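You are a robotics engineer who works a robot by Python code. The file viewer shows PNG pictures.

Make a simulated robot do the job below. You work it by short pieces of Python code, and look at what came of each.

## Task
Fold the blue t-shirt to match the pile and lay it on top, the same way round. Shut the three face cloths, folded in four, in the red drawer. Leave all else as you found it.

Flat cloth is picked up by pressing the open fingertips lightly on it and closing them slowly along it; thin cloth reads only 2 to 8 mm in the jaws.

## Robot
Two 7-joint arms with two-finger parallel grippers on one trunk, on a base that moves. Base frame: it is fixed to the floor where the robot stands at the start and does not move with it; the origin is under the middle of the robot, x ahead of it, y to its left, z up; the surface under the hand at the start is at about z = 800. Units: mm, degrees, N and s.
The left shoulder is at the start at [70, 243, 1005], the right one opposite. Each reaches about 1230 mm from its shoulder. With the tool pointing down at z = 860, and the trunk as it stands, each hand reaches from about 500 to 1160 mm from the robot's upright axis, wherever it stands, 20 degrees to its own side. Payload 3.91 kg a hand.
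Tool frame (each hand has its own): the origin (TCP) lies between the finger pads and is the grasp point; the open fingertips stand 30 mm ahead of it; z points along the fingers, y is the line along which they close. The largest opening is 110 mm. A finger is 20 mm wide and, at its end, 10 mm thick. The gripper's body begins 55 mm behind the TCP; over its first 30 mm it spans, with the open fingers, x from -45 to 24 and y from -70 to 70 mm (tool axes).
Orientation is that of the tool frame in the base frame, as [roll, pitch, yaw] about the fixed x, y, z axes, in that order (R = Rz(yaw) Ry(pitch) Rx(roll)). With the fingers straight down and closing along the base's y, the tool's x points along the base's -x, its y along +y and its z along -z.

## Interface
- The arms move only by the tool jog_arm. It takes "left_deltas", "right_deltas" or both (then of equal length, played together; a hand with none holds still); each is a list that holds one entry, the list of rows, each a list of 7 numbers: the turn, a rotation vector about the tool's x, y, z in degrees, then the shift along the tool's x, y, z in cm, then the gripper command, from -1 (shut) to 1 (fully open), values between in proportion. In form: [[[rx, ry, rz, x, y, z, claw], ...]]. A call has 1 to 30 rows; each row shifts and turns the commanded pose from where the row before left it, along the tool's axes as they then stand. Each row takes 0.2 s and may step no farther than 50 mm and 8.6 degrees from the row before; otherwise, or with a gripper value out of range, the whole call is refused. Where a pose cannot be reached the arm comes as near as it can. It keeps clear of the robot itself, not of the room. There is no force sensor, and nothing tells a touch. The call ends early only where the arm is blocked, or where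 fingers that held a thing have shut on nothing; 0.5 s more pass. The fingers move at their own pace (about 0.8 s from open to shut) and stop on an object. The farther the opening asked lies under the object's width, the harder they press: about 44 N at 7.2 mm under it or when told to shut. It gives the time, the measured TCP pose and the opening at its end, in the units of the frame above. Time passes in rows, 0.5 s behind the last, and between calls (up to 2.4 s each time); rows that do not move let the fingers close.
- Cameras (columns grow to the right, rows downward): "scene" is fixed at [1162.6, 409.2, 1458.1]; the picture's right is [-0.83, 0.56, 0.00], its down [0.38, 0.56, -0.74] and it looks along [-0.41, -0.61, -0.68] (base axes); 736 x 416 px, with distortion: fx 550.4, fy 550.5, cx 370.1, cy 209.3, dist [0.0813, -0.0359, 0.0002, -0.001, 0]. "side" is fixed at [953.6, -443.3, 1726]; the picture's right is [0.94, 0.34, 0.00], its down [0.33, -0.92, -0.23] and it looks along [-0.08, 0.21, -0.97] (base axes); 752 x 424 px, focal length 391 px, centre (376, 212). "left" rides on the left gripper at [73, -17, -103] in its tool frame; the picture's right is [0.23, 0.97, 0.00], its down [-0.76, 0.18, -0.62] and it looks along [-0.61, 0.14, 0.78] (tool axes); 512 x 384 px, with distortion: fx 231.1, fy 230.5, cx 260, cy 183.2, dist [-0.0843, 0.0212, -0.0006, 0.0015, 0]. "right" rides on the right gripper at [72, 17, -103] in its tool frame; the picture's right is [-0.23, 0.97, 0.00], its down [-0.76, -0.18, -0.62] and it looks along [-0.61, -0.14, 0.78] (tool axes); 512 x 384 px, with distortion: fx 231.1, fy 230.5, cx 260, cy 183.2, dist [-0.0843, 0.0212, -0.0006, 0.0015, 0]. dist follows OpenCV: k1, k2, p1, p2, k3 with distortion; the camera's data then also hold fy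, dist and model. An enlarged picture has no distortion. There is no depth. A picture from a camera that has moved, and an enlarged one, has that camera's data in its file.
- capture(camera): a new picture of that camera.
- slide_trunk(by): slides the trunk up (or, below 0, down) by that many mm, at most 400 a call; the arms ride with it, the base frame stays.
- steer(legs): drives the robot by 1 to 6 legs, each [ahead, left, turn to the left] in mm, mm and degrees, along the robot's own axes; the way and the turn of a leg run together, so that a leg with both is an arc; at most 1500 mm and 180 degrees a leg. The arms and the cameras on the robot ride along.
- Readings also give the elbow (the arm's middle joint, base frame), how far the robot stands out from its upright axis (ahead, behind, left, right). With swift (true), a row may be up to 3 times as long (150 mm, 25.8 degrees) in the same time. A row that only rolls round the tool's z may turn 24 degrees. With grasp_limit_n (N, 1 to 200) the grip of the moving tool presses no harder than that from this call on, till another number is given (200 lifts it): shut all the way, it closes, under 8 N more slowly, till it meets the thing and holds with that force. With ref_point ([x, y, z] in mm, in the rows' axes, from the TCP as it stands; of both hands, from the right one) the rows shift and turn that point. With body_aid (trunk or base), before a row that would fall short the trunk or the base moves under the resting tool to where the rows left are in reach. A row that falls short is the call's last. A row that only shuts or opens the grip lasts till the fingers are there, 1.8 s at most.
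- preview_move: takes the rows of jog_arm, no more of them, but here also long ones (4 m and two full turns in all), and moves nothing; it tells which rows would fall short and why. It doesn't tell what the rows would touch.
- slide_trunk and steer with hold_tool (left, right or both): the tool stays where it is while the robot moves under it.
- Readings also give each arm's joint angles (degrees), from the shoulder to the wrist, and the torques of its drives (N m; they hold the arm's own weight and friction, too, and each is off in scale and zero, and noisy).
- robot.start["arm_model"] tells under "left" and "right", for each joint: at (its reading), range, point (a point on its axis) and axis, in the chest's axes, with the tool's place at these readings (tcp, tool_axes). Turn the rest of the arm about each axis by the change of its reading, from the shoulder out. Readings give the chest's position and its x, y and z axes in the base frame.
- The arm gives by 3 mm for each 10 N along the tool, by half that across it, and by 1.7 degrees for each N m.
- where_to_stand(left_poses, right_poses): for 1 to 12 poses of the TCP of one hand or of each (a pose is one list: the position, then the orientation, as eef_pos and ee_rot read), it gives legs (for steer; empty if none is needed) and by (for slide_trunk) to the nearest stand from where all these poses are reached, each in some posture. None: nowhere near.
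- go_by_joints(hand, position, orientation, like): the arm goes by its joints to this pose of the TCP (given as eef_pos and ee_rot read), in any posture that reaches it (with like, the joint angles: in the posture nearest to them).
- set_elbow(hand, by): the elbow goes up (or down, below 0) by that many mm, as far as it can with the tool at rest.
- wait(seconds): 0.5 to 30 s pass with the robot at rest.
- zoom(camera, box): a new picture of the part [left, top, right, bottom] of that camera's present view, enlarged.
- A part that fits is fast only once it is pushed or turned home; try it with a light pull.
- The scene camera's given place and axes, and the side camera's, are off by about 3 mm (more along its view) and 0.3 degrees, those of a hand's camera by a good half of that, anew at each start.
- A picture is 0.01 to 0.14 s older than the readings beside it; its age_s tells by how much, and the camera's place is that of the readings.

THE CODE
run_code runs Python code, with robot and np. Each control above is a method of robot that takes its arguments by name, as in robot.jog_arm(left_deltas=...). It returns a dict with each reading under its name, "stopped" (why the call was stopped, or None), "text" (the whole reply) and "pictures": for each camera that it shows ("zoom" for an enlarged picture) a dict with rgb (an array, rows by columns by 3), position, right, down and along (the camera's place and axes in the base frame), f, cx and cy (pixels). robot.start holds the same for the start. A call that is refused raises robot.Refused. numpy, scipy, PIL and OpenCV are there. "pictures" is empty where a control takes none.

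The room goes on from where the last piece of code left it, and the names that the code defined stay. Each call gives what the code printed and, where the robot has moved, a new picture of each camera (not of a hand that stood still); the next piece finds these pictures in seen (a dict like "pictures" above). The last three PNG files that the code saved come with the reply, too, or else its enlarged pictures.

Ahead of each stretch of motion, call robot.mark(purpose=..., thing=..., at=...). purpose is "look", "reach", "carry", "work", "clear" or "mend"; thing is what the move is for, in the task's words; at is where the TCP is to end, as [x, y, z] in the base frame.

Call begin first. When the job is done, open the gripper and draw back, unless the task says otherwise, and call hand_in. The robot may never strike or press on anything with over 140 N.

Request:
begin()

```text
The code runs in /workdir/runs/start0.
clock: 0.0
left_eef_pos: [715.6, 187.4, 1004.9]
left_ee_rot: [179.9, -0.1, -180.0]
left_finger_gap: 110.0
left_joint angles: [106.5, 46.9, -89.2, 108.8, -75.5, 98.2, -117.0]
left_joint torques: [27.69, -4.74, 15.54, -5.46, 0.39, -0.26, -0.41]
left_elbow: [450.0, 612.0, 1119.0]
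right_eef_pos: [741.8, -492.9, 940.4]
right_ee_rot: [179.9, 0.0, -180.0]
right_finger_gap: 110.0
right_joint angles: [103.1, 68.2, -92.2, 101.0, -83.6, 98.5, -146.8]
right_joint torques: [34.38, -7.87, 22.18, -4.36, 0.05, 0.12, 0.12]
right_elbow: [300.0, -731.0, 1057.0]
trunk travel left (down, up): [-450.0, 490.0]
robot x, y, heading: [-0.0, 3.5, -0.0]
stands out: [800.0, 270.0, 690.0, 820.0]
chest position: [9.0, -1.6, 1004.6]
chest axes: [[1.0, 0.0001, -0.0089], [-0.0001, 1.0, 0.0016], [0.0089, -0.0016, 1.0]]
at 0 s; pictures: scene, right, left, side
```

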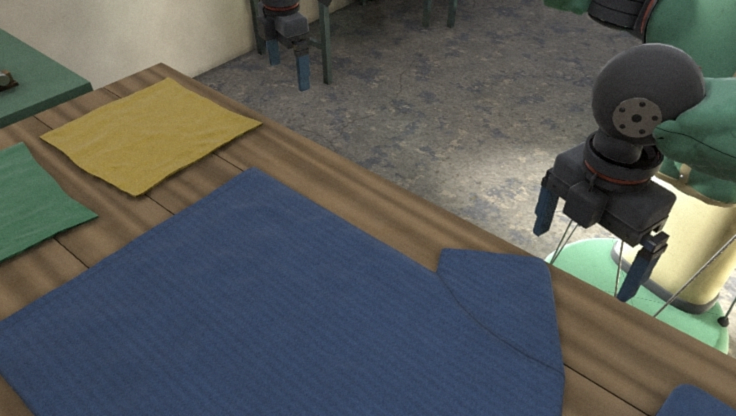

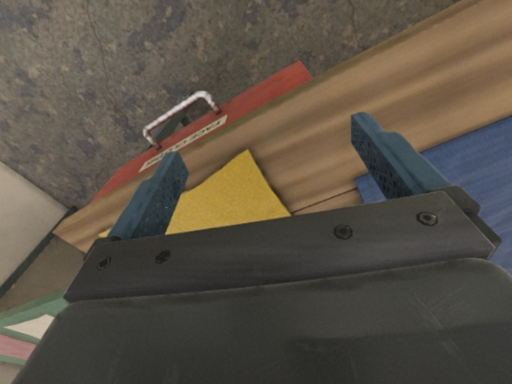

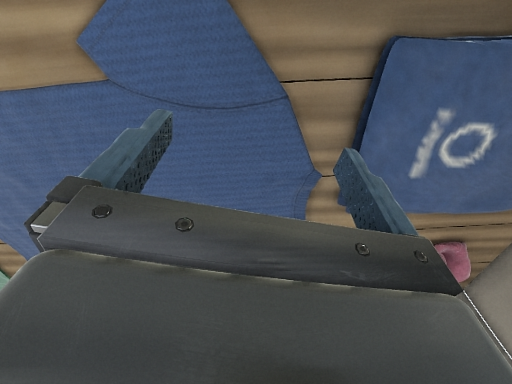

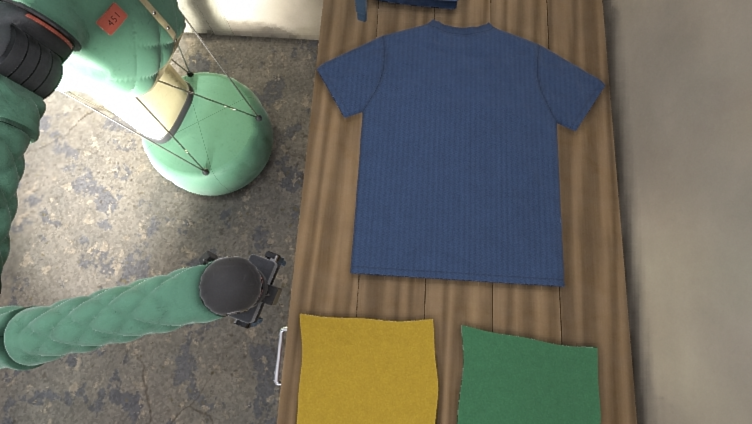

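```python
import os, json
print(os.getcwd(), os.listdir('.'))
s=robot.start
for k,v in s.items():
    if k=='pictures':
        for c,p in v.items():
            print(c,{kk:(vv if kk!='rgb' else vv.shape) for kk,vv in p.items()})
    else: print(k,v)
print([m for m in dir(robot) if not m.startswith('_')])
```

```text
/workdir/runs/start0 ['now.json', '.link', '.new', '.mark', '.shown', 'printed.txt', 'pics']
stopped None
text clock: 0.0
left_eef_pos: [715.6, 187.4, 1004.9]
left_ee_rot: [179.9, -0.1, -180.0]
left_finger_gap: 110.0
left_joint angles: [106.5, 46.9, -89.2, 108.8, -75.5, 98.2, -117.0]
left_joint torques: [27.69, -4.74, 15.54, -5.46, 0.39, -0.26, -0.41]
left_elbow: [450.0, 612.0, 1119.0]
right_eef_pos: [741.8, -492.9, 940.4]
right_ee_rot: [179.9, 0.0, -180.0]
right_finger_gap: 110.0
right_joint angles: [103.1, 68.2, -92.2, 101.0, -83.6, 98.5, -146.8]
right_joint torques: [34.38, -7.87, 22.18, -4.36, 0.05, 0.12, 0.12]
right_elbow: [300.0, -731.0, 1057.0]
trunk travel left (down, up): [-450.0, 490.0]
robot x, y, heading: [-0.0, 3.5, -0.0]
stands out: [800.0, 270.0, 690.0, 820.0]
chest position: [9.0, -1.6, 1004.6]
chest axes: [[1.0, 0.0001, -0.0089], [-0.0001, 1.0, 0.0016], [0.0089, -0.0016, 1.0]]
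clock 0.0
left_eef_pos [715.6, 187.4, 1004.9]
left_ee_rot [179.9, -0.1, -180.0]
left_finger_gap 110.0
left_joint angles [106.5, 46.9, -89.2, 108.8, -75.5, 98.2, -117.0]
left_joint torques [27.69, -4.74, 15.54, -5.46, 0.39, -0.26, -0.41]
left_elbow [450.0, 612.0, 1119.0]
right_eef_pos [741.8, -492.9, 940.4]
right_ee_rot [179.9, 0.0, -180.0]
right_finger_gap 110.0
right_joint angles [103.1, 68.2, -92.2, 101.0, -83.6, 98.5, -146.8]
right_joint torques [34.38, -7.87, 22.18, -4.36, 0.05, 0.12, 0.12]
right_elbow [300.0, -731.0, 1057.0]
trunk travel left (down, up) [-450.0, 490.0]
robot x, y, heading [-0.0, 3.5, -0.0]
stands out [800.0, 270.0, 690.0, 820.0]
chest position [9.0, -1.6, 1004.6]
chest axes [[1.0, 0.0001, -0.0089], [-0.0001, 1.0, 0.0016], [0.0089, -0.0016, 1.0]]
scene {'position': array([1162.6,  409.2, 1458.1]), 'right': array([-0.8287,  0.5596,  0.    ]), 'down': array([ 0.3793,  0.5617, -0.7353]), 'along': array([-0.4115, -0.6094, -0.6778]), 'f': 550.4, 'cx': 370.1, 'cy': 209.3, 'fy': 550.5, 'dist': array([ 0.0813, -0.0359,  0.0002, -0.001 ,  0.    ]), 'model': 'radial', 'age_s': 0.055, 'rgb': (416, 736, 3)}
right {'position': array([ 667.7, -476.7, 1043.5]), 'right': array([0.2271, 0.9739, 0.0013]), 'down': array([ 0.7624, -0.1787,  0.6219]), 'along': array([ 0.6059, -0.1403, -0.783 ]), 'f': 231.1, 'cx': 260.0, 'cy': 183.2, 'fy': 230.5, 'dist': array([-0.0843,  0.0212, -0.0006,  0.0015,  0.    ]), 'model': 'radial', 'age_s': 0.033, 'rgb': (384, 512, 3)}
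left {'position': array([ 644.2,  170.3, 1108.4]), 'right': array([-0.2276,  0.9738,  0.0026]), 'down': array([0.7624, 0.1765, 0.6225]), 'along': array([ 0.6057,  0.1437, -0.7827]), 'f': 231.1, 'cx': 260.0, 'cy': 183.2, 'fy': 230.5, 'dist': array([-0.0843,  0.0212, -0.0006,  0.0015,  0.    ]), 'model': 'radial', 'age_s': 0.028, 'rgb': (384, 512, 3)}
side {'position': array([ 953.6, -443.3, 1726. ]), 'right': array([0.941 , 0.3383, 0.    ]), 'down': array([ 0.3294, -0.9164, -0.2273]), 'along': array([-0.0769,  0.2139, -0.9738]), 'f': 391.1, 'cx': 376.0, 'cy': 212.0, 'age_s': 0.087, 'rgb': (424, 752, 3)}
arm_model {'left': {'at': [106.54, 46.86, -89.21, 108.76, -75.45, 98.24, -116.96], 'range': [[-66.0, 170.0], [-23.0, 147.0], [-147.0, 147.0], [2.0, 144.0], [-164.0, 164.0], [-115.0, 115.0], [-172.0, 172.0]], 'point': [[61.0, 157.5, 1.0], [61.0, 244.1, 0.9], [167.1, 362.6, 33.2], [440.3, 613.6, 117.2], [542.8, 490.2, 151.2], [694.4, 190.9, 202.9], [695.3, 190.8, 147.9]], 'axis': [[0.0, -1.0, 0.0016], [-0.2933, 0.0015, 0.956], [-0.6537, -0.73, -0.1994], [0.303, -0.011, -0.9529], [-0.4464, 0.8818, -0.1521], [0.8911, 0.4536, 0.0145], [-0.0169, 0.0013, 0.9999]], 'slides': [False, False, False, False, False, False, False], 'tcp': [697.6, 190.6, 12.9], 'tool_axes': [[-0.9999, -0.0002, -0.0169], [-0.0002, 1.0, -0.0013], [0.0169, -0.0013, -0.9999]]}, 'right': {'at': [103.09, 68.18, -92.17, 101.02, -83.56, 98.48, -146.76], 'range': [[-66.0, 170.0], [-23.0, 147.0], [-147.0, 147.0], [2.0, 144.0], [-164.0, 164.0], [-115.0, 115.0], [-172.0, 172.0]], 'point': [[61.0, -154.3, 1.5], [61.0, -240.9, 1.7], [119.6, -391.5, 16.1], [290.2, -729.1, 56.5], [441.6, -673.6, 86.6], [721.5, -489.5, 141.1], [722.5, -489.6, 86.1]], 'axis': [[0.0, -1.0, 0.0016], [0.2351, -0.0016, -0.972], [0.3613, -0.9282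, 0.0889], [-0.2008, 0.0156, 0.9795], [0.8247, 0.5423, 0.1604], [-0.5479, 0.8365, -0.0112], [0.0172, -0.0022, -0.9999]], 'slides': [False, False, False, False, False, False, False], 'tcp': [724.8, -489.9, -48.9], 'tool_axes': [[-0.9999, 0.0002, -0.0172], [0.0003, 1.0, -0.0022], [0.0172, -0.0022, -0.9999]]}}
['Refused', 'start']
at 0 s; pictures: none, as the robot has not moved
```

```python
import cv2
from PIL import Image
from scipy.spatial.transform import Rotation as Rot
def save(rgb,name,scale=1):
    im=Image.fromarray(np.asarray(rgb).astype(np.uint8))
    if scale!=1: im=im.resize((int(im.width*scale),int(im.height*scale)),Image.LANCZOS)
    im.save(name)
def ray(p,u,v):
    fx=p['f']; fy=p.get('fy',fx)
    if 'dist' in p and p['dist'] is not None:
        K=np.array([[fx,0,p['cx']],[0,fy,p['cy']],[0,0,1.]])
        xy=cv2.undistortPointsIter(np.array([[[u,v]]],float),K,np.array(p['dist'],float),None,None,(cv2.TERM_CRITERIA_COUNT|cv2.TERM_CRITERIA_EPS,50,1e-9))[0,0]
    else: xy=np.array([(u-p['cx'])/fx,(v-p['cy'])/fy])
    d=xy[0]*np.array(p['right'])+xy[1]*np.array(p['down'])+np.array(p['along'])
    return np.array(p['position'],float),d/np.linalg.norm(d)
def onz(p,u,v,z=800):
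    o,d=ray(p,u,v); return o+d*(z-o[2])/d[2]
def proj(p,P):
    P=np.atleast_2d(np.array(P,float))-np.array(p['position'])
    x=P@p['right'];y=P@p['down'];z=P@p['along']
    a=x/z;b=y/z
    if 'dist' in p and p['dist'] is not None:
        k1,k2,p1,p2,k3=p['dist'];r2=a*a+b*b
        f=1+k1*r2+k2*r2*r2+k3*r2**3
        a,b=a*f+2*p1*a*b+p2*(r2+2*a*a), b*f+p1*(r2+2*b*b)+2*p2*a*b
    return np.stack([a*p['f']+p['cx'],b*p.get('fy',p['f'])+p['cy']],1)
def tri(*obs):
    A=np.zeros((3,3));b=np.zeros(3);rs=[]
    for p,u,v in obs:
        o,d=ray(p,u,v);M=np.eye(3)-np.outer(d,d);A+=M;b+=M@o;rs.append((o,M))
    X=np.linalg.solve(A,b)
    return X,[round(float(np.linalg.norm(M@(X-o))),1) for o,M in rs]
def ortho(p,x0,x1,y0,y1,z=800,s=1.0,grid=100):
    # top view: image up = +x, image left = +y
    H=int((x1-x0)*s);W=int((y1-y0)*s)
    ys=y1-(np.arange(W)+.5)/s; xs=x1-(np.arange(H)+.5)/s
    Y,X=np.meshgrid(ys,xs)
    P=np.stack([X.ravel(),Y.ravel(),np.full(X.size,z)],1)
    uv=proj(p,P); 
    Q=P-np.array(p['position']); dz=Q@p['along']; bad=(dz<=1)|(np.hypot(Q@p['right'],Q@p['down'])/np.maximum(dz,1e-6)>1.75)
    uv[bad]=-10
    im=cv2.remap(np.asarray(p['rgb']).astype(np.uint8),uv[:,0].reshape(H,W).astype(np.float32),uv[:,1].reshape(H,W).astype(np.float32),cv2.INTER_CUBIC)
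    if grid:
        im=im.copy()
        ov=im.copy()
        for x in range(int(np.ceil(x0/grid))*grid,int(x1),grid):
            r=int((x1-x)*s);cv2.line(ov,(0,r),(W,r),(255,255,255),1);cv2.putText(im,str(x),(2,r-2),0,0.4,(255,255,0),1);cv2.putText(ov,str(x),(2,r-2),0,0.4,(255,255,0),1)
        for y in range(int(np.ceil(y0/grid))*grid,int(y1),grid):
            c=int((y1-y)*s);cv2.line(ov,(c,0),(c,H),(255,255,255),1);cv2.putText(im,str(y),(c+2,12),0,0.4,(255,255,0),1);cv2.putText(ov,str(y),(c+2,12),0,0.4,(255,255,0),1)
        im=cv2.addWeighted(im,0.7,ov,0.3,0)
    return im
P0=robot.start['pictures']
save(ortho(P0['side'],500,1700,-1000,600,800,0.8),'o1.png')
save(ortho(P0['left'],400,1700,-600,1200,800,0.7),'o2.png')
save(ortho(P0['scene'],400,1500,-1200,500,800,0.7),'o3.png')
```

```text
at 0 s; pictures: o1.png, o2.png, o3.png
```

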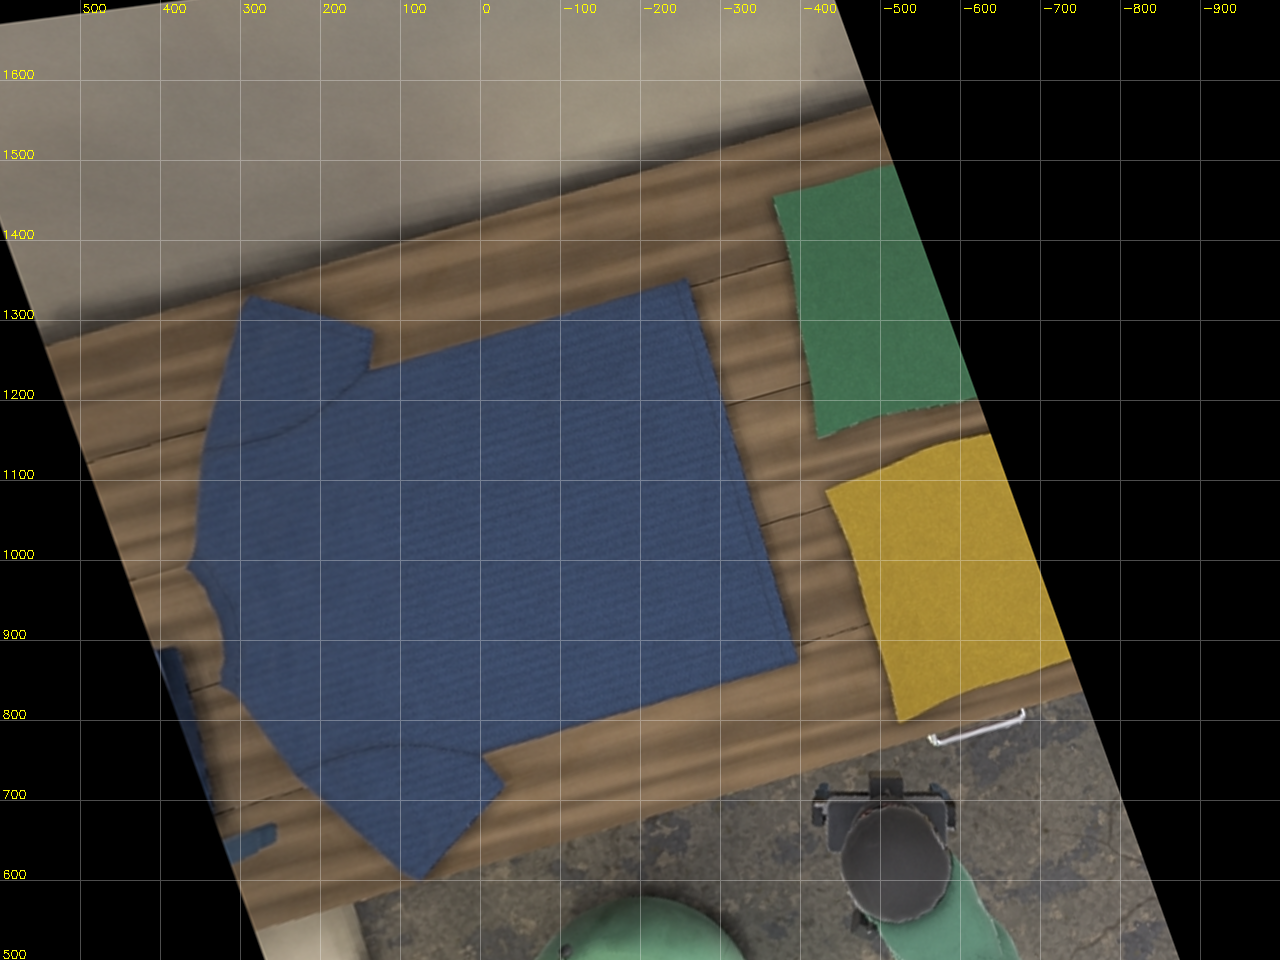

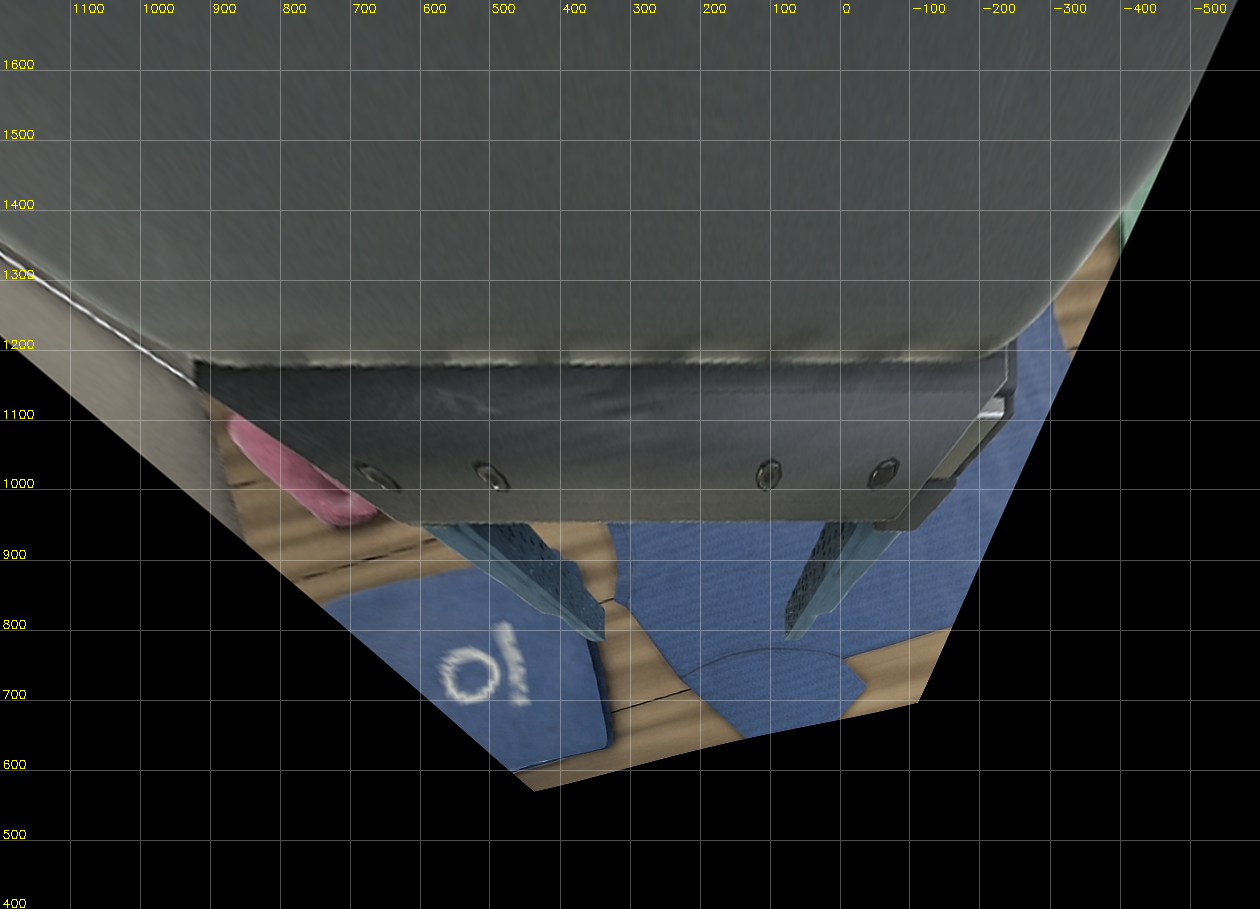

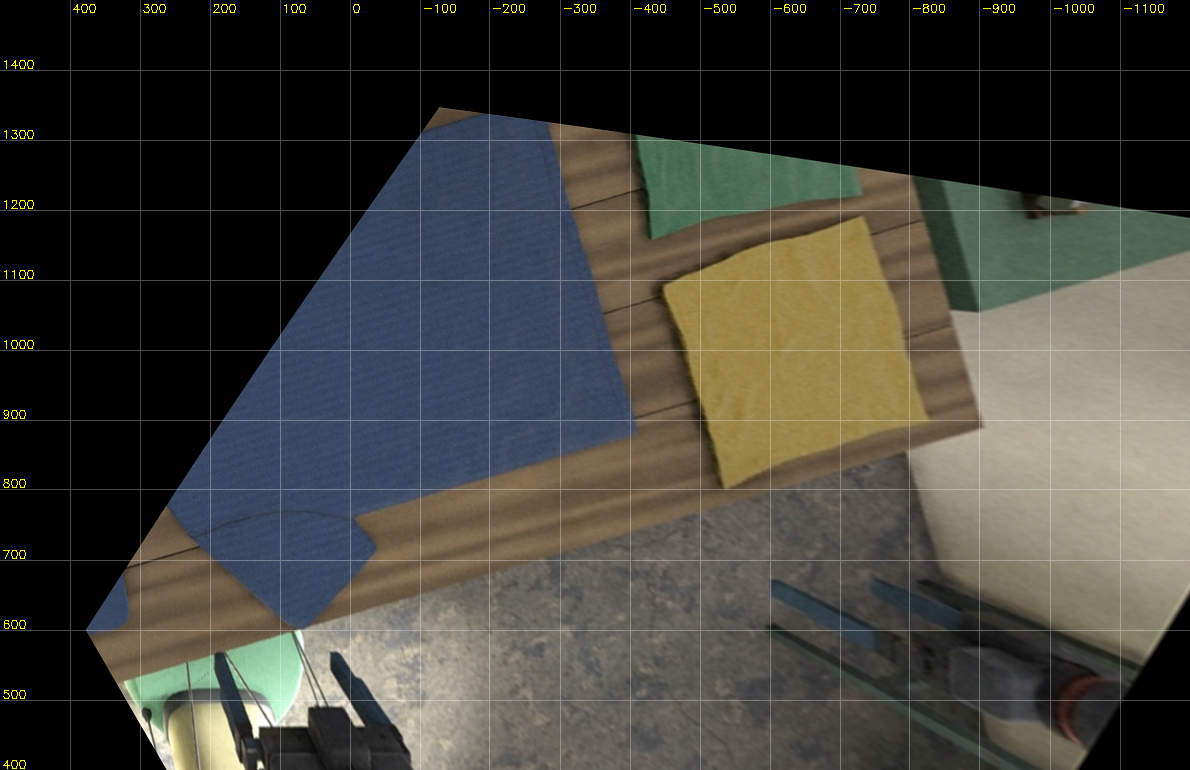

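```python
z1=robot.zoom(camera='left',box=[320,0,512,144])['pictures']['zoom']
z2=robot.zoom(camera='left',box=[352,180,512,300])['pictures']['zoom']
z3=robot.zoom(camera='side',box=[330,0,490,90])['pictures']['zoom']
print(z1['rgb'].shape,{k:v for k,v in z1.items() if k!='rgb'})
save(z1['rgb'],'a.png');save(z2['rgb'],'b.png');save(z3['rgb'],'c.png')
```

```text
(384, 512, 3) {'position': array([ 644.2,  170.3, 1108.4]), 'right': array([-0.2276,  0.9738,  0.0026]), 'down': array([0.7624, 0.1765, 0.6225]), 'along': array([ 0.6057,  0.1437, -0.7827]), 'f': 556.2, 'cx': -145.0, 'cy': 479.1, 'age_s': 0.028}
at 0 s; pictures: a.png, b.png, c.png
```

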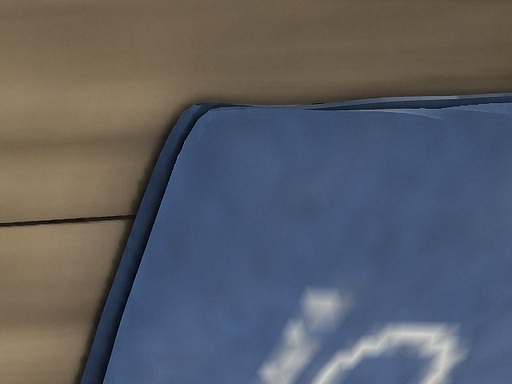

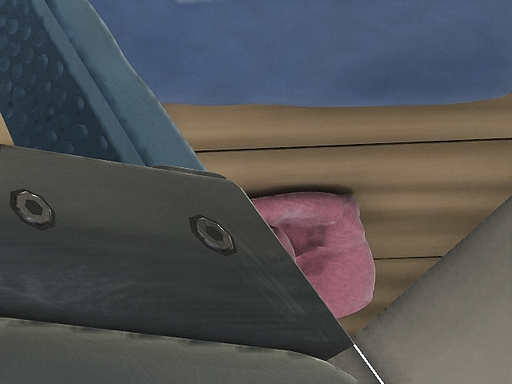

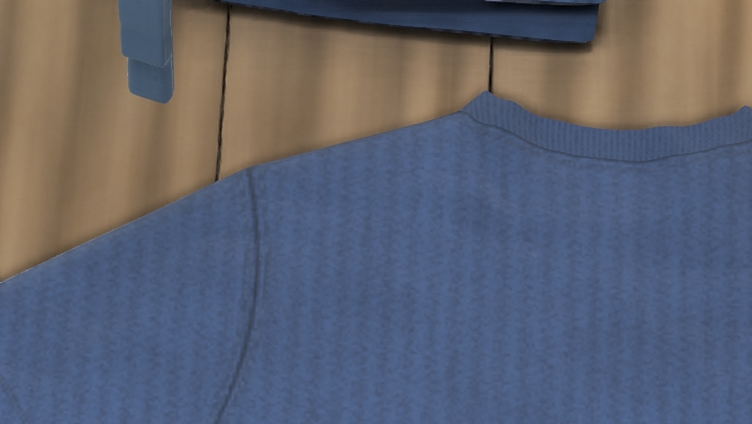

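```python
z1=robot.zoom(camera='right',box=[80,30,330,217])['pictures']['zoom']
z2=robot.zoom(camera='right',box=[0,190,160,384])['pictures']['zoom']
z3=robot.zoom(camera='scene',box=[0,0,368,208])['pictures']['zoom']
save(z1['rgb'],'a.png',2);save(z2['rgb'],'b.png',2);save(z3['rgb'],'c.png',1.5)
```

```text
at 0 s; pictures: a.png, b.png, c.png
```

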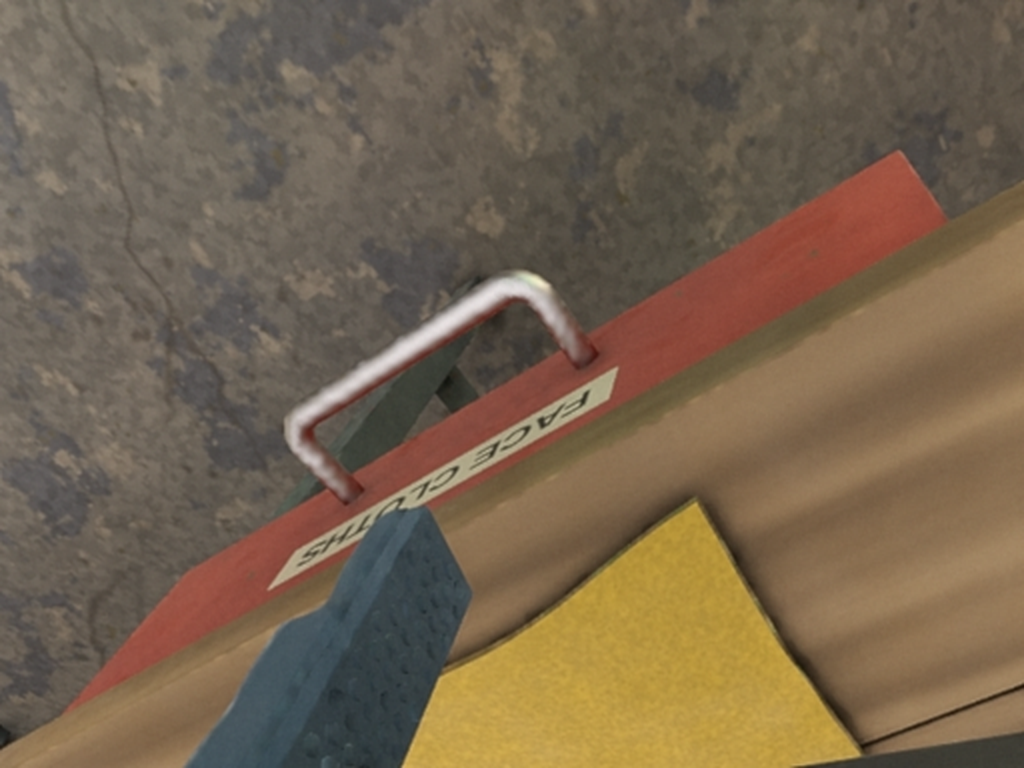

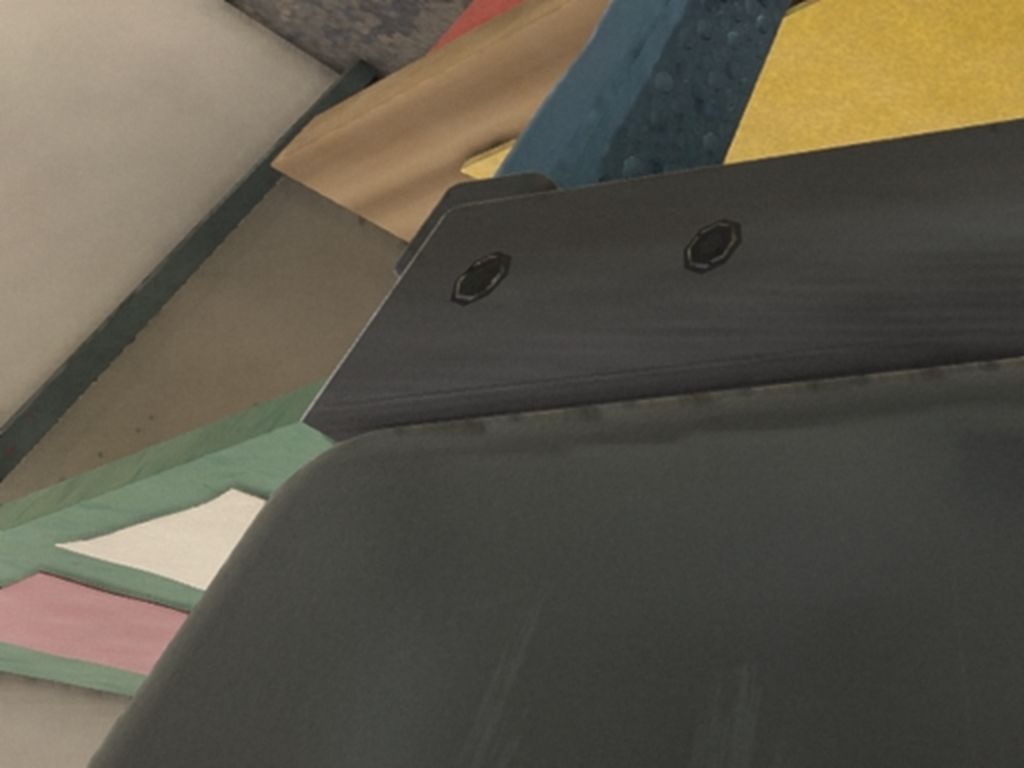

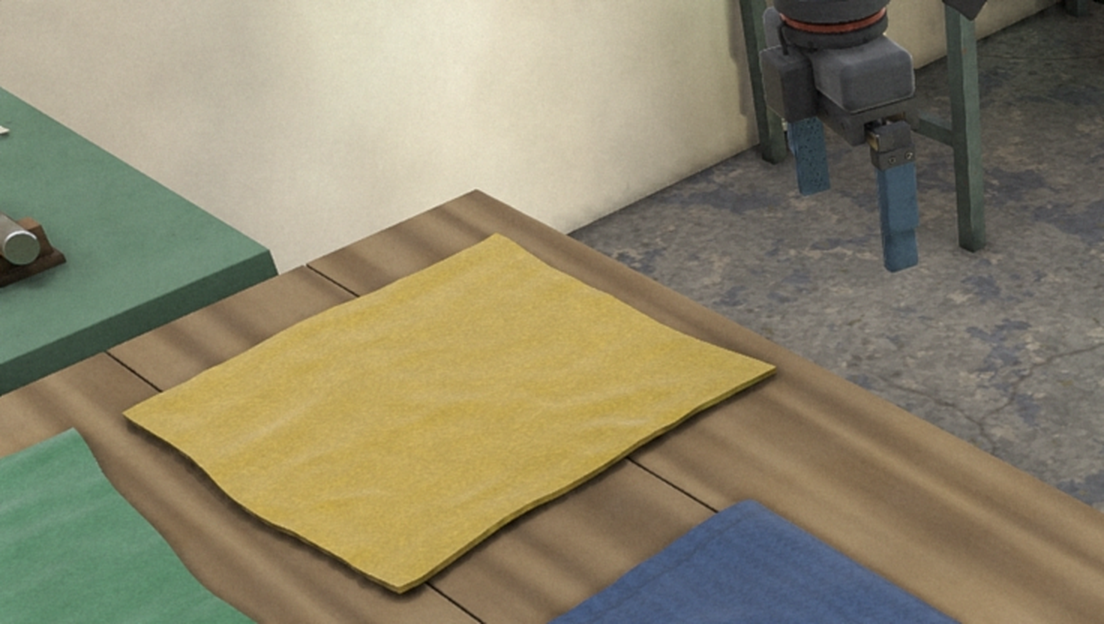

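```python
def crop(p,u,v,r=30,s=8):
    im=np.asarray(p['rgb']).astype(np.uint8)
    M=np.array([[s,0,-(u-r)*s],[0,s,-(v-r)*s]],float)
    o=cv2.warpAffine(im,M,(2*r*s,2*r*s),flags=cv2.INTER_CUBIC)
    cv2.drawMarker(o,(r*s,r*s),(255,0,0),cv2.MARKER_CROSS,12,1)
    return o
pts={'yel_near_left':((262,123),(301,314)),'yel_far_left':((136,196),(433,319)),'hem_near':((249,168),(352,273)),'slv_near_tip':((549,261),(318,71)),'slv_near_low':((442,249),(343,116)),'armpit':((437,273),(362,112)),'green':((23,143),(463,325))}
rowsA=[];rowsB=[]
for k,(a,b) in pts.items():
    print(k,tri((P0['scene'],*a),(P0['side'],*b)))
    rowsA.append(crop(P0['scene'],*a,r=12,s=8));rowsB.append(crop(P0['side'],*b,r=12,s=8))
save(np.vstack([np.hstack(rowsA),np.hstack(rowsB)]),'a.png')
```

```text
yel_near_left (array([ 803.00783646, -523.94496454,  806.2700753 ]), [2.1, 2.1])
yel_far_left (array([1088.74316821, -432.6430919 ,  809.24075053]), [2.1, 2.1])
hem_near (array([ 884.89705086, -399.41581693,  806.45966998]), [7.4, 7.4])
slv_near_tip (array([599.08902908,  74.92462227, 796.87443008]), [5.4, 5.4])
slv_near_low (array([719.08425996, -33.52137221, 805.43761715]), [3.4, 3.4])
armpit (array([757.26281588,  -2.38368376, 799.35870063]), [0.8, 0.8])
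green (array([1164.43784125, -428.2372782 ,  960.9571248 ]), [42.4, 42.4])
at 0 s; pictures: a.png
```

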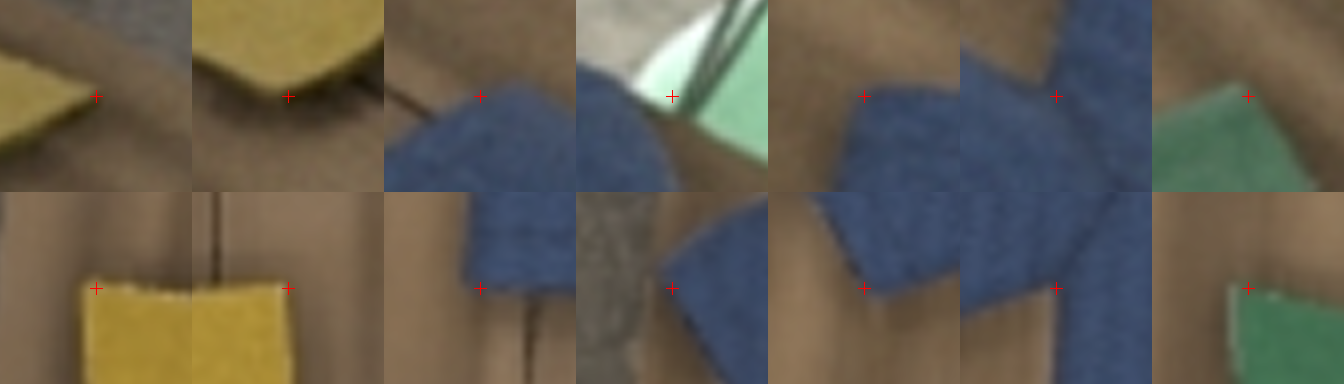

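```python
a=onz(P0['scene'],161,63);b=onz(P0['scene'],728,354);print(a,b,np.degrees(np.arctan2(a[0]-b[0],b[1]-a[1])))
a2=onz(P0['side'],278,422);b2=onz(P0['side'],324,2);print(a2,b2,np.degrees(np.arctan2(a2[0]-b2[0],b2[1]-a2[1])))
a3=onz(P0['side'],637,422);b3=onz(P0['side'],604,2);print(a3,b3,np.degrees(np.arctan2(a3[0]-b3[0],b3[1]-a3[1])))
TH=16.0
RT=Rot.from_euler('z',TH,degrees=True).as_matrix()
def T2B(p): return RT@np.array(p,float)
def B2T(p): return RT.T@np.array(p,float)
def tcam(p):
    q=dict(p)
    for k in ['position','right','down','along']: q[k]=B2T(p[k])
    return q
for x in (a,b,a2,b2,a3,b3): print(B2T(x))
def tortho(p,*a,**k): return ortho(tcam(p),*a,**k)
def tz(p,u,v,z=800): return B2T(onz(p,u,v,z)).round(1)
A=tortho(P0['side'],550,1450,-1200,700,802,0.75)
B=tortho(P0['scene'],550,1450,-1200,700,802,0.75)
C=tortho(P0['left'],550,1450,-1200,700,802,0.75)
save(A,'a.png');save(B,'b.png');save(C,'c.png')
```

```text
[ 890.0639279  -899.68746786  800.        ] [524.90463899 324.0206056  800.        ] 16.6153097030059
[ 838.83022292 -749.97686919  800.        ] [541.68814182 275.29665464 800.        ] 16.162506616348104
[1568.7193528  -487.57358264  800.        ] [1274.10393242  538.6083039   800.        ] 16.018700286501915
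[  607.59688612 -1110.16996876   800.        ]
[593.88290644 166.78527011 800.        ]
[ 599.61372154 -952.13698181  800.        ]
[596.58610383 115.32264203 800.        ]
[1373.55633244 -901.08346337  800.        ]
[1373.20787559  166.55289269  800.        ]
at 0 s; pictures: a.png, b.png, c.png
```

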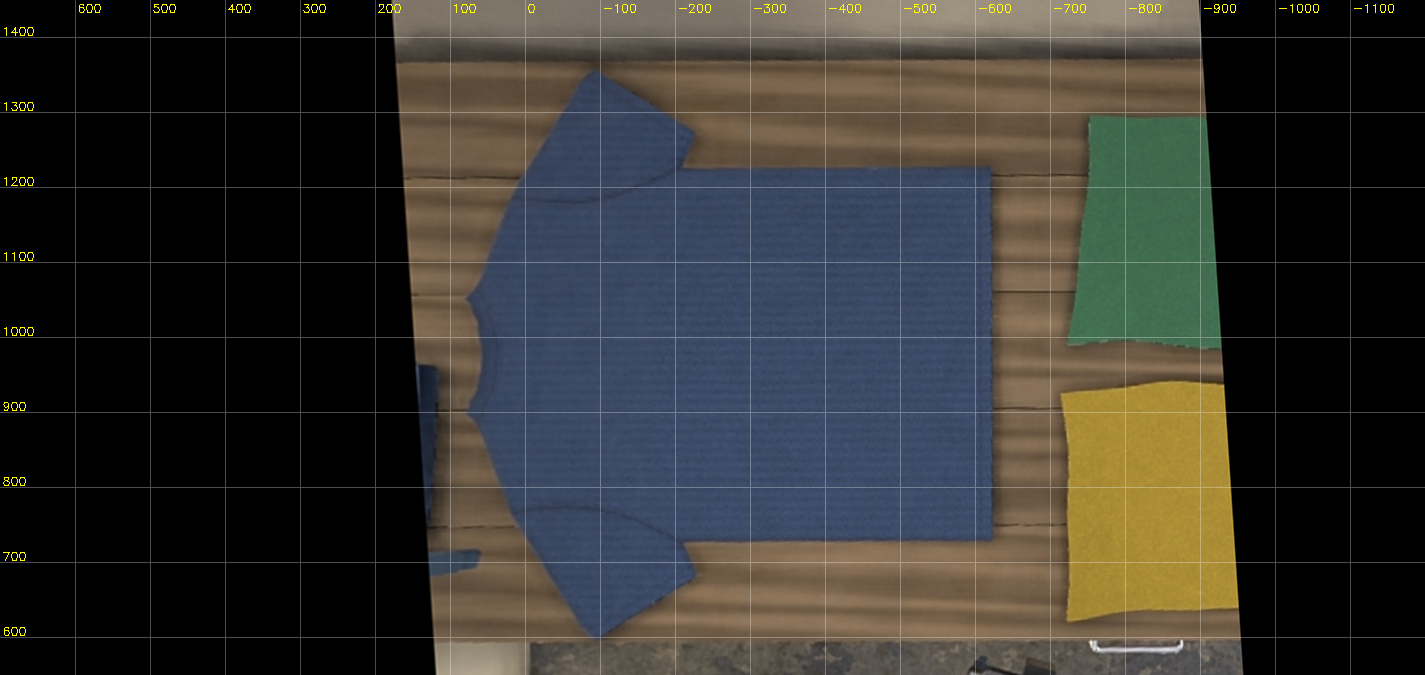

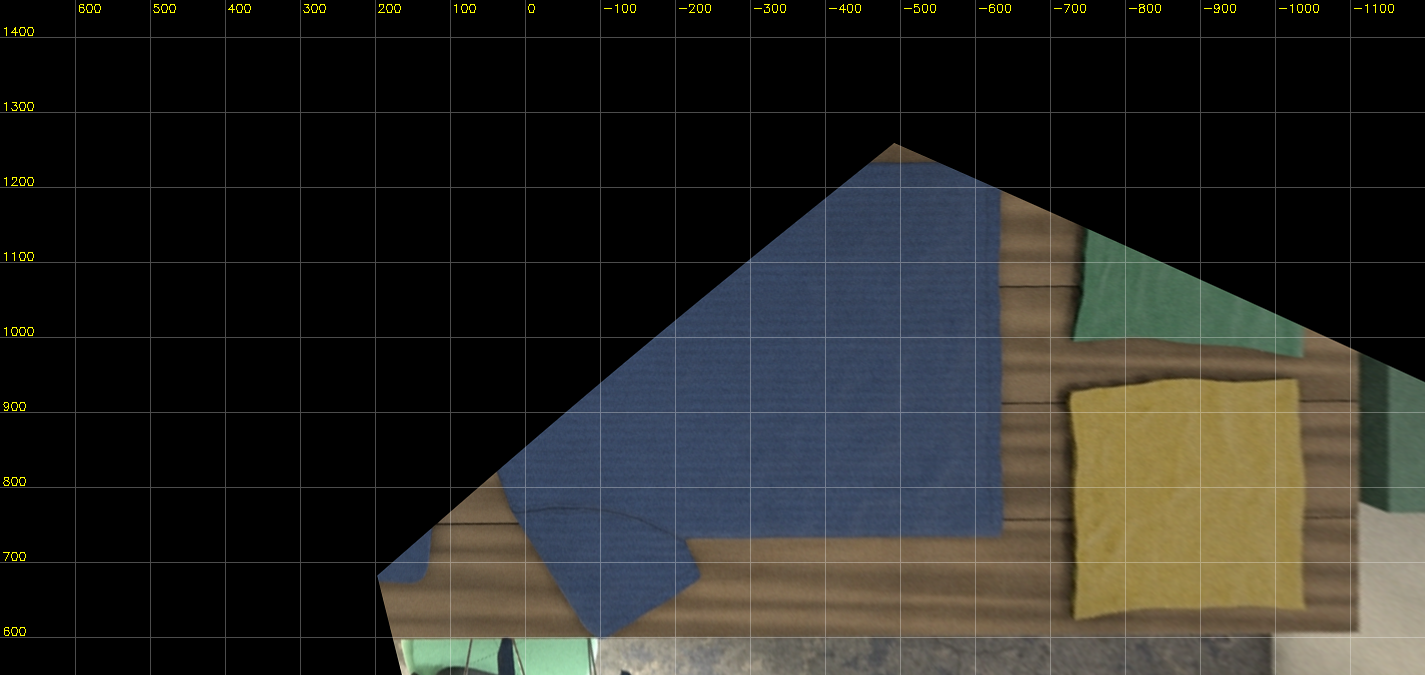

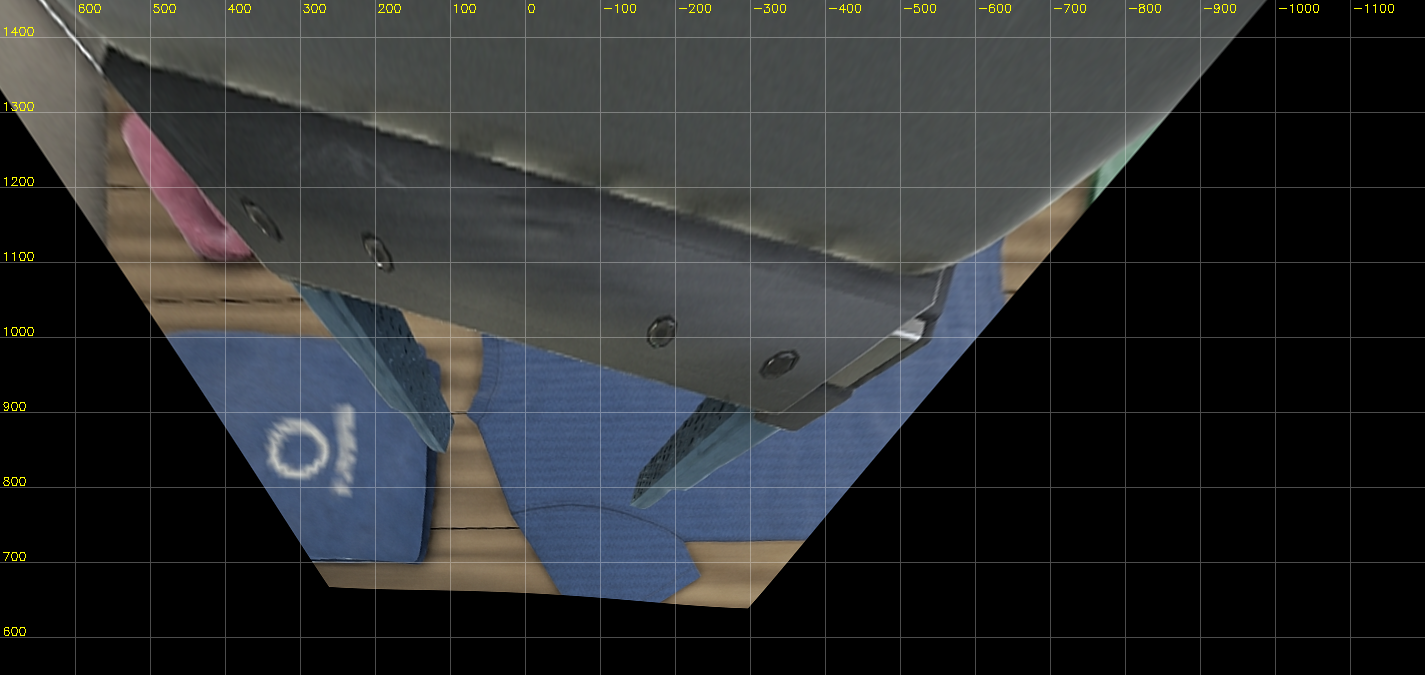

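```python
print('wall left', tz(P0['side'],190,34,0), tz(P0['side'],316,41,0))
print('wall right', tz(P0['scene'],195,77,0), tz(P0['scene'],255,50,0), 'legs', tz(P0['scene'],327,83,0), tz(P0['scene'],260,53,0), tz(P0['scene'],450,27,0))
print('base', tz(P0['side'],272,135,150), tz(P0['side'],143,135,150))
z1=robot.zoom(camera='side',box=[0,0,376,212])['pictures']['zoom']
save(z1['rgb'],'a.png',1.5)
AM=robot.start['arm_model']
def fk(h,q,full=False):
    m=AM[h];R=np.eye(3);t=np.zeros(3);pts=[];axs=[]
    for i in range(7):
        a=np.array(m['axis'][i]);a=a/np.linalg.norm(a);p=np.array(m['point'][i])
        pts.append(R@p+t);axs.append(R@a)
        Ri=Rot.from_rotvec(a*np.radians(q[i]-m['at'][i])).as_matrix()
        t=R@(p-Ri@p)+t;R=R@Ri
    P=R@np.array(m['tcp'])+t;Rt=R@np.array(m['tool_axes']).T
    return (P,Rt,np.array(pts),np.array(axs)) if full else (P,Rt)
for h in ['left','right']:
    P,Rt,pts,axs=fk(h,AM[h]['at'],True)
    print(h,np.linalg.norm(pts[3]-pts[1]),np.linalg.norm(pts[5]-pts[3]),np.linalg.norm(P-pts[5]))
    print(B2T(robot.start[h+'_eef_pos']),B2T(robot.start[h+'_elbow']))
```

```text
wall left [-234.1  575.8   -0. ] [407.5 577.4  -0. ]
wall right [ -175.3 -2292.9     0. ] [ -578.5 -2286.2     0. ] legs [ -577.3 -1733.      0. ] [ -572.9 -2238.7     0. ] [-1529.9 -1613.5     0. ]
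base [297.6  -9.4 150. ] [-260.7  -46.2  150. ]
left 542.1479779543589 500.5862463152579 190.02718226611688
[ 739.53331009  -17.10565    1004.9       ] [ 601.25782493  464.2553478  1119.        ]
right 542.1023150660768 500.58466816313904 190.02907672248477
[ 577.20227336 -678.27368047  940.4       ] [  86.88760168 -785.37350648 1057.        ]
at 0 s; pictures: a.png
```

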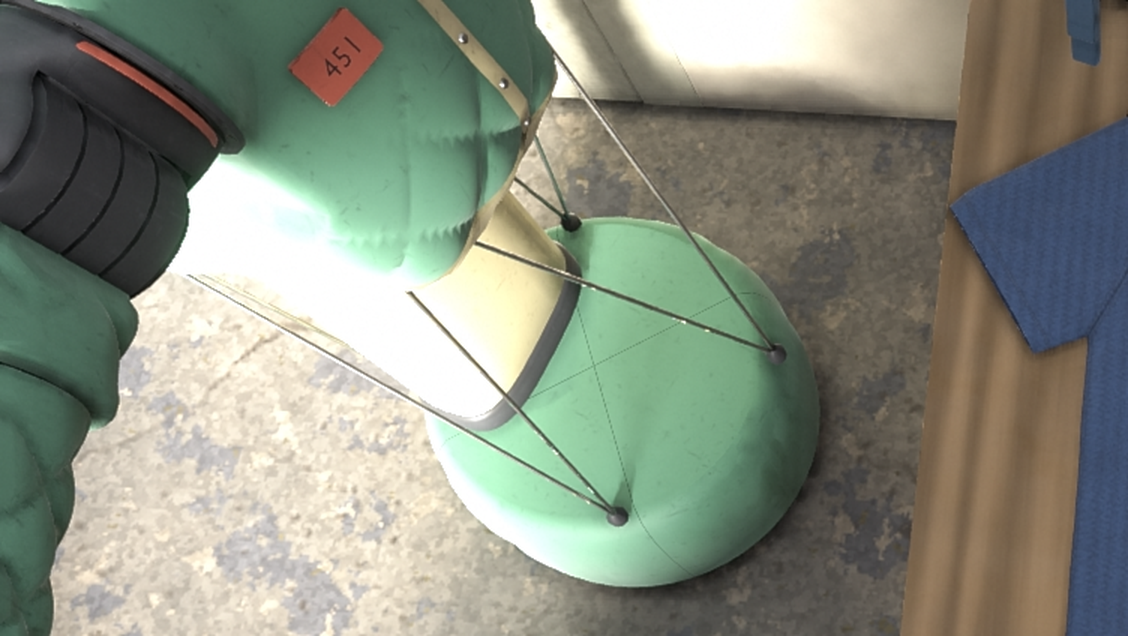

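```python
def Rdown(yaw,tilt_u=0,tilt_v=0):
    # tool orientation in TABLE frame. yaw=0: fingers close along v, camera on the robot's side. tilt_u>0: tips lean towards +u; tilt_v>0: tips lean towards +v
    R0=np.array([[-1,0,0],[0,1,0],[0,0,-1.]])
    return Rot.from_rotvec(np.radians([tilt_v,-tilt_u,0])).as_matrix()@Rot.from_euler('z',yaw,degrees=True).as_matrix()@R0
def chestT(bu,bv,hd,zc):
    R=Rot.from_euler('z',hd,degrees=True).as_matrix()
    return np.array([bu,bv,0])+R@np.array([9,-3,0])+[0,0,zc],R@Rot.from_euler('y',0.5,degrees=True).as_matrix()
def ik(h,P,R,ch,q0,it=80):
    c,Rc=ch;Pc=Rc.T@(np.array(P,float)-c);Rr=Rc.T@R
    q=np.array(q0,float);rg=np.array(AM[h]['range'])
    for _ in range(it):
        p,r,pts,axs=fk(h,q,True)
        e=np.r_[Pc-p,300*Rot.from_matrix(Rr@r.T).as_rotvec()]
        if np.linalg.norm(e)<0.3:break
        J=np.vstack([np.cross(axs,p-pts).T,300*axs.T])
        n=np.linalg.norm(e)
        if n>80:e=e*80/n
        dq=np.degrees(J.T@np.linalg.solve(J@J.T+100*np.eye(6),e))
        q=np.clip(q+dq,rg[:,0]+2,rg[:,1]-2)
    p,r,pts,axs=fk(h,q,True)
    err=np.linalg.norm(np.r_[Pc-p,300*Rot.from_matrix(Rr@r.T).as_rotvec()])
    return q,err,c+Rc@pts[3]
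np.set_printoptions(suppress=True,precision=1,linewidth=200)
for zc in (1005,1150,1250):
  ch=chestT(280,-380,0,zc);print('zc',zc)
  for h,yaw,pl in (('left',-90,[(1300,-140),(925,-150),(650,-140),(1030,-150)]),('right',90,[(1215,-605),(1025,-605),(740,-605),(930,-605)])):
    q=AM[h]['at']
    for p in pl:
        q,e,el=ik(h,[*p,830],Rdown(yaw),ch,q);print(h,p,q,round(e,1),el)
```

```text
zc 1005
left (1300, -140) [  90.7   27.2  -89.6   57.   -89.9   90.9 -170. ] 367.7 [ 847.9   75.5 1011.4]
left (925, -150) [  88.1   55.9  -86.1  121.4  -89.7   92.7 -170. ] 180.9 [684.  288.1 996.4]
left (650, -140) [  84.5   71.8  -81.3  142.   -87.5   93.2 -170. ] 193.8 [553.4 363.4 990.6]
left (1030, -150) [  88.6   49.6  -86.6  106.9  -90.2   92.5 -170. ] 224.0 [728.6 249.1 997.9]
right (1215, -605) [  90.4   35.1  -89.1   76.1  -89.9   91.1 -170. ] 308.8 [ 813.8 -904.5 1010.4]
right (1025, -605) [  89.1   49.3  -87.3  107.6  -89.9   92.  -170. ] 218.6 [  730.8 -1009.7  1002.6]
right (740, -605) [  83.8   63.4  -81.1  142.   -88.8   94.2 -170. ] 114.5 [  624.3 -1090.9   983.2]
right (930, -605) [  86.4   54.7  -84.1  120.7  -90.2   93.6 -170. ] 179.0 [  691.9 -1044.2   989.3]
zc 1150
left (1300, -140) [  84.3   26.   -94.9   54.6  -90.    81.  -170. ] 372.7 [ 849.5   65.1 1097.3]
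left (925, -150) [ 107.2   48.8 -127.   119.5  -91.7   63.9 -170. ] 171.0 [ 718.   248.9 1240.6]
left (650, -140) [ 119.5   56.8 -145.   142.  -111.9   61.2 -170. ] 143.3 [ 638.1  302.3 1277.8]
left (1030, -150) [  98.2   46.  -115.4  105.1  -89.5   69.9 -170. ] 221.1 [ 748.3  226.6 1191.5]
right (1215, -605) [  86.3   33.9  -98.5   74.2  -90.    78.9 -170. ] 311.4 [ 818.1 -895.  1115.9]
right (1025, -605) [  96.6   46.  -113.2  105.8  -90.5   70.9 -170. ] 215.4 [ 749.  -989.4 1183.4]
right (740, -605) [ 122.1   45.2 -145.   141.9 -102.8   51.8 -170. ] 57.5 [ 702.  -992.2 1336.4]
right (930, -605) [ 110.1   46.  -130.9  118.8  -89.7   60.6 -170. ] 169.2 [ 730.3 -993.1 1265.2]
zc 1250
left (1300, -140) [  79.3   23.3  -97.4   49.1  -90.    74.8 -170. ] 385.1 [ 851.5   41.3 1150.6]
left (925, -150) [ 110.7   36.6 -145.   115.3  -91.8   44.1 -170. ] 150.9 [ 779.   166.4 1379.7]
left (650, -140) [ 101.8   53.2 -145.   142.  -127.    60.1 -170. ] 48.4 [ 689.7  281.8 1289.5]
left (1030, -150) [  98.2   40.5 -127.5  101.3  -89.9   57.3 -170. ] 216.2 [ 779.4  189.8 1289.1]
right (1215, -605) [  82.5   31.5 -103.6   69.9  -90.1   71.3 -170. ] 318.0 [ 825.  -875.4 1180.1]
right (1025, -605) [  98.    40.1 -127.2  101.9  -90.4   57.3 -170. ] 210.1 [ 781.6 -949.7 1289.4]
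right (740, -605) [ 108.4   43.5 -145.   136.8 -116.1   50.5 -170. ] 33.0 [ 745.5 -980.8 1351.5]
right (930, -605) [ 110.4   35.5 -145.   114.7  -91.2   43.8 -170. ] 149.8 [ 785.  -920.2 1381.1]
at 0 s; pictures: none, as the robot has not moved
```

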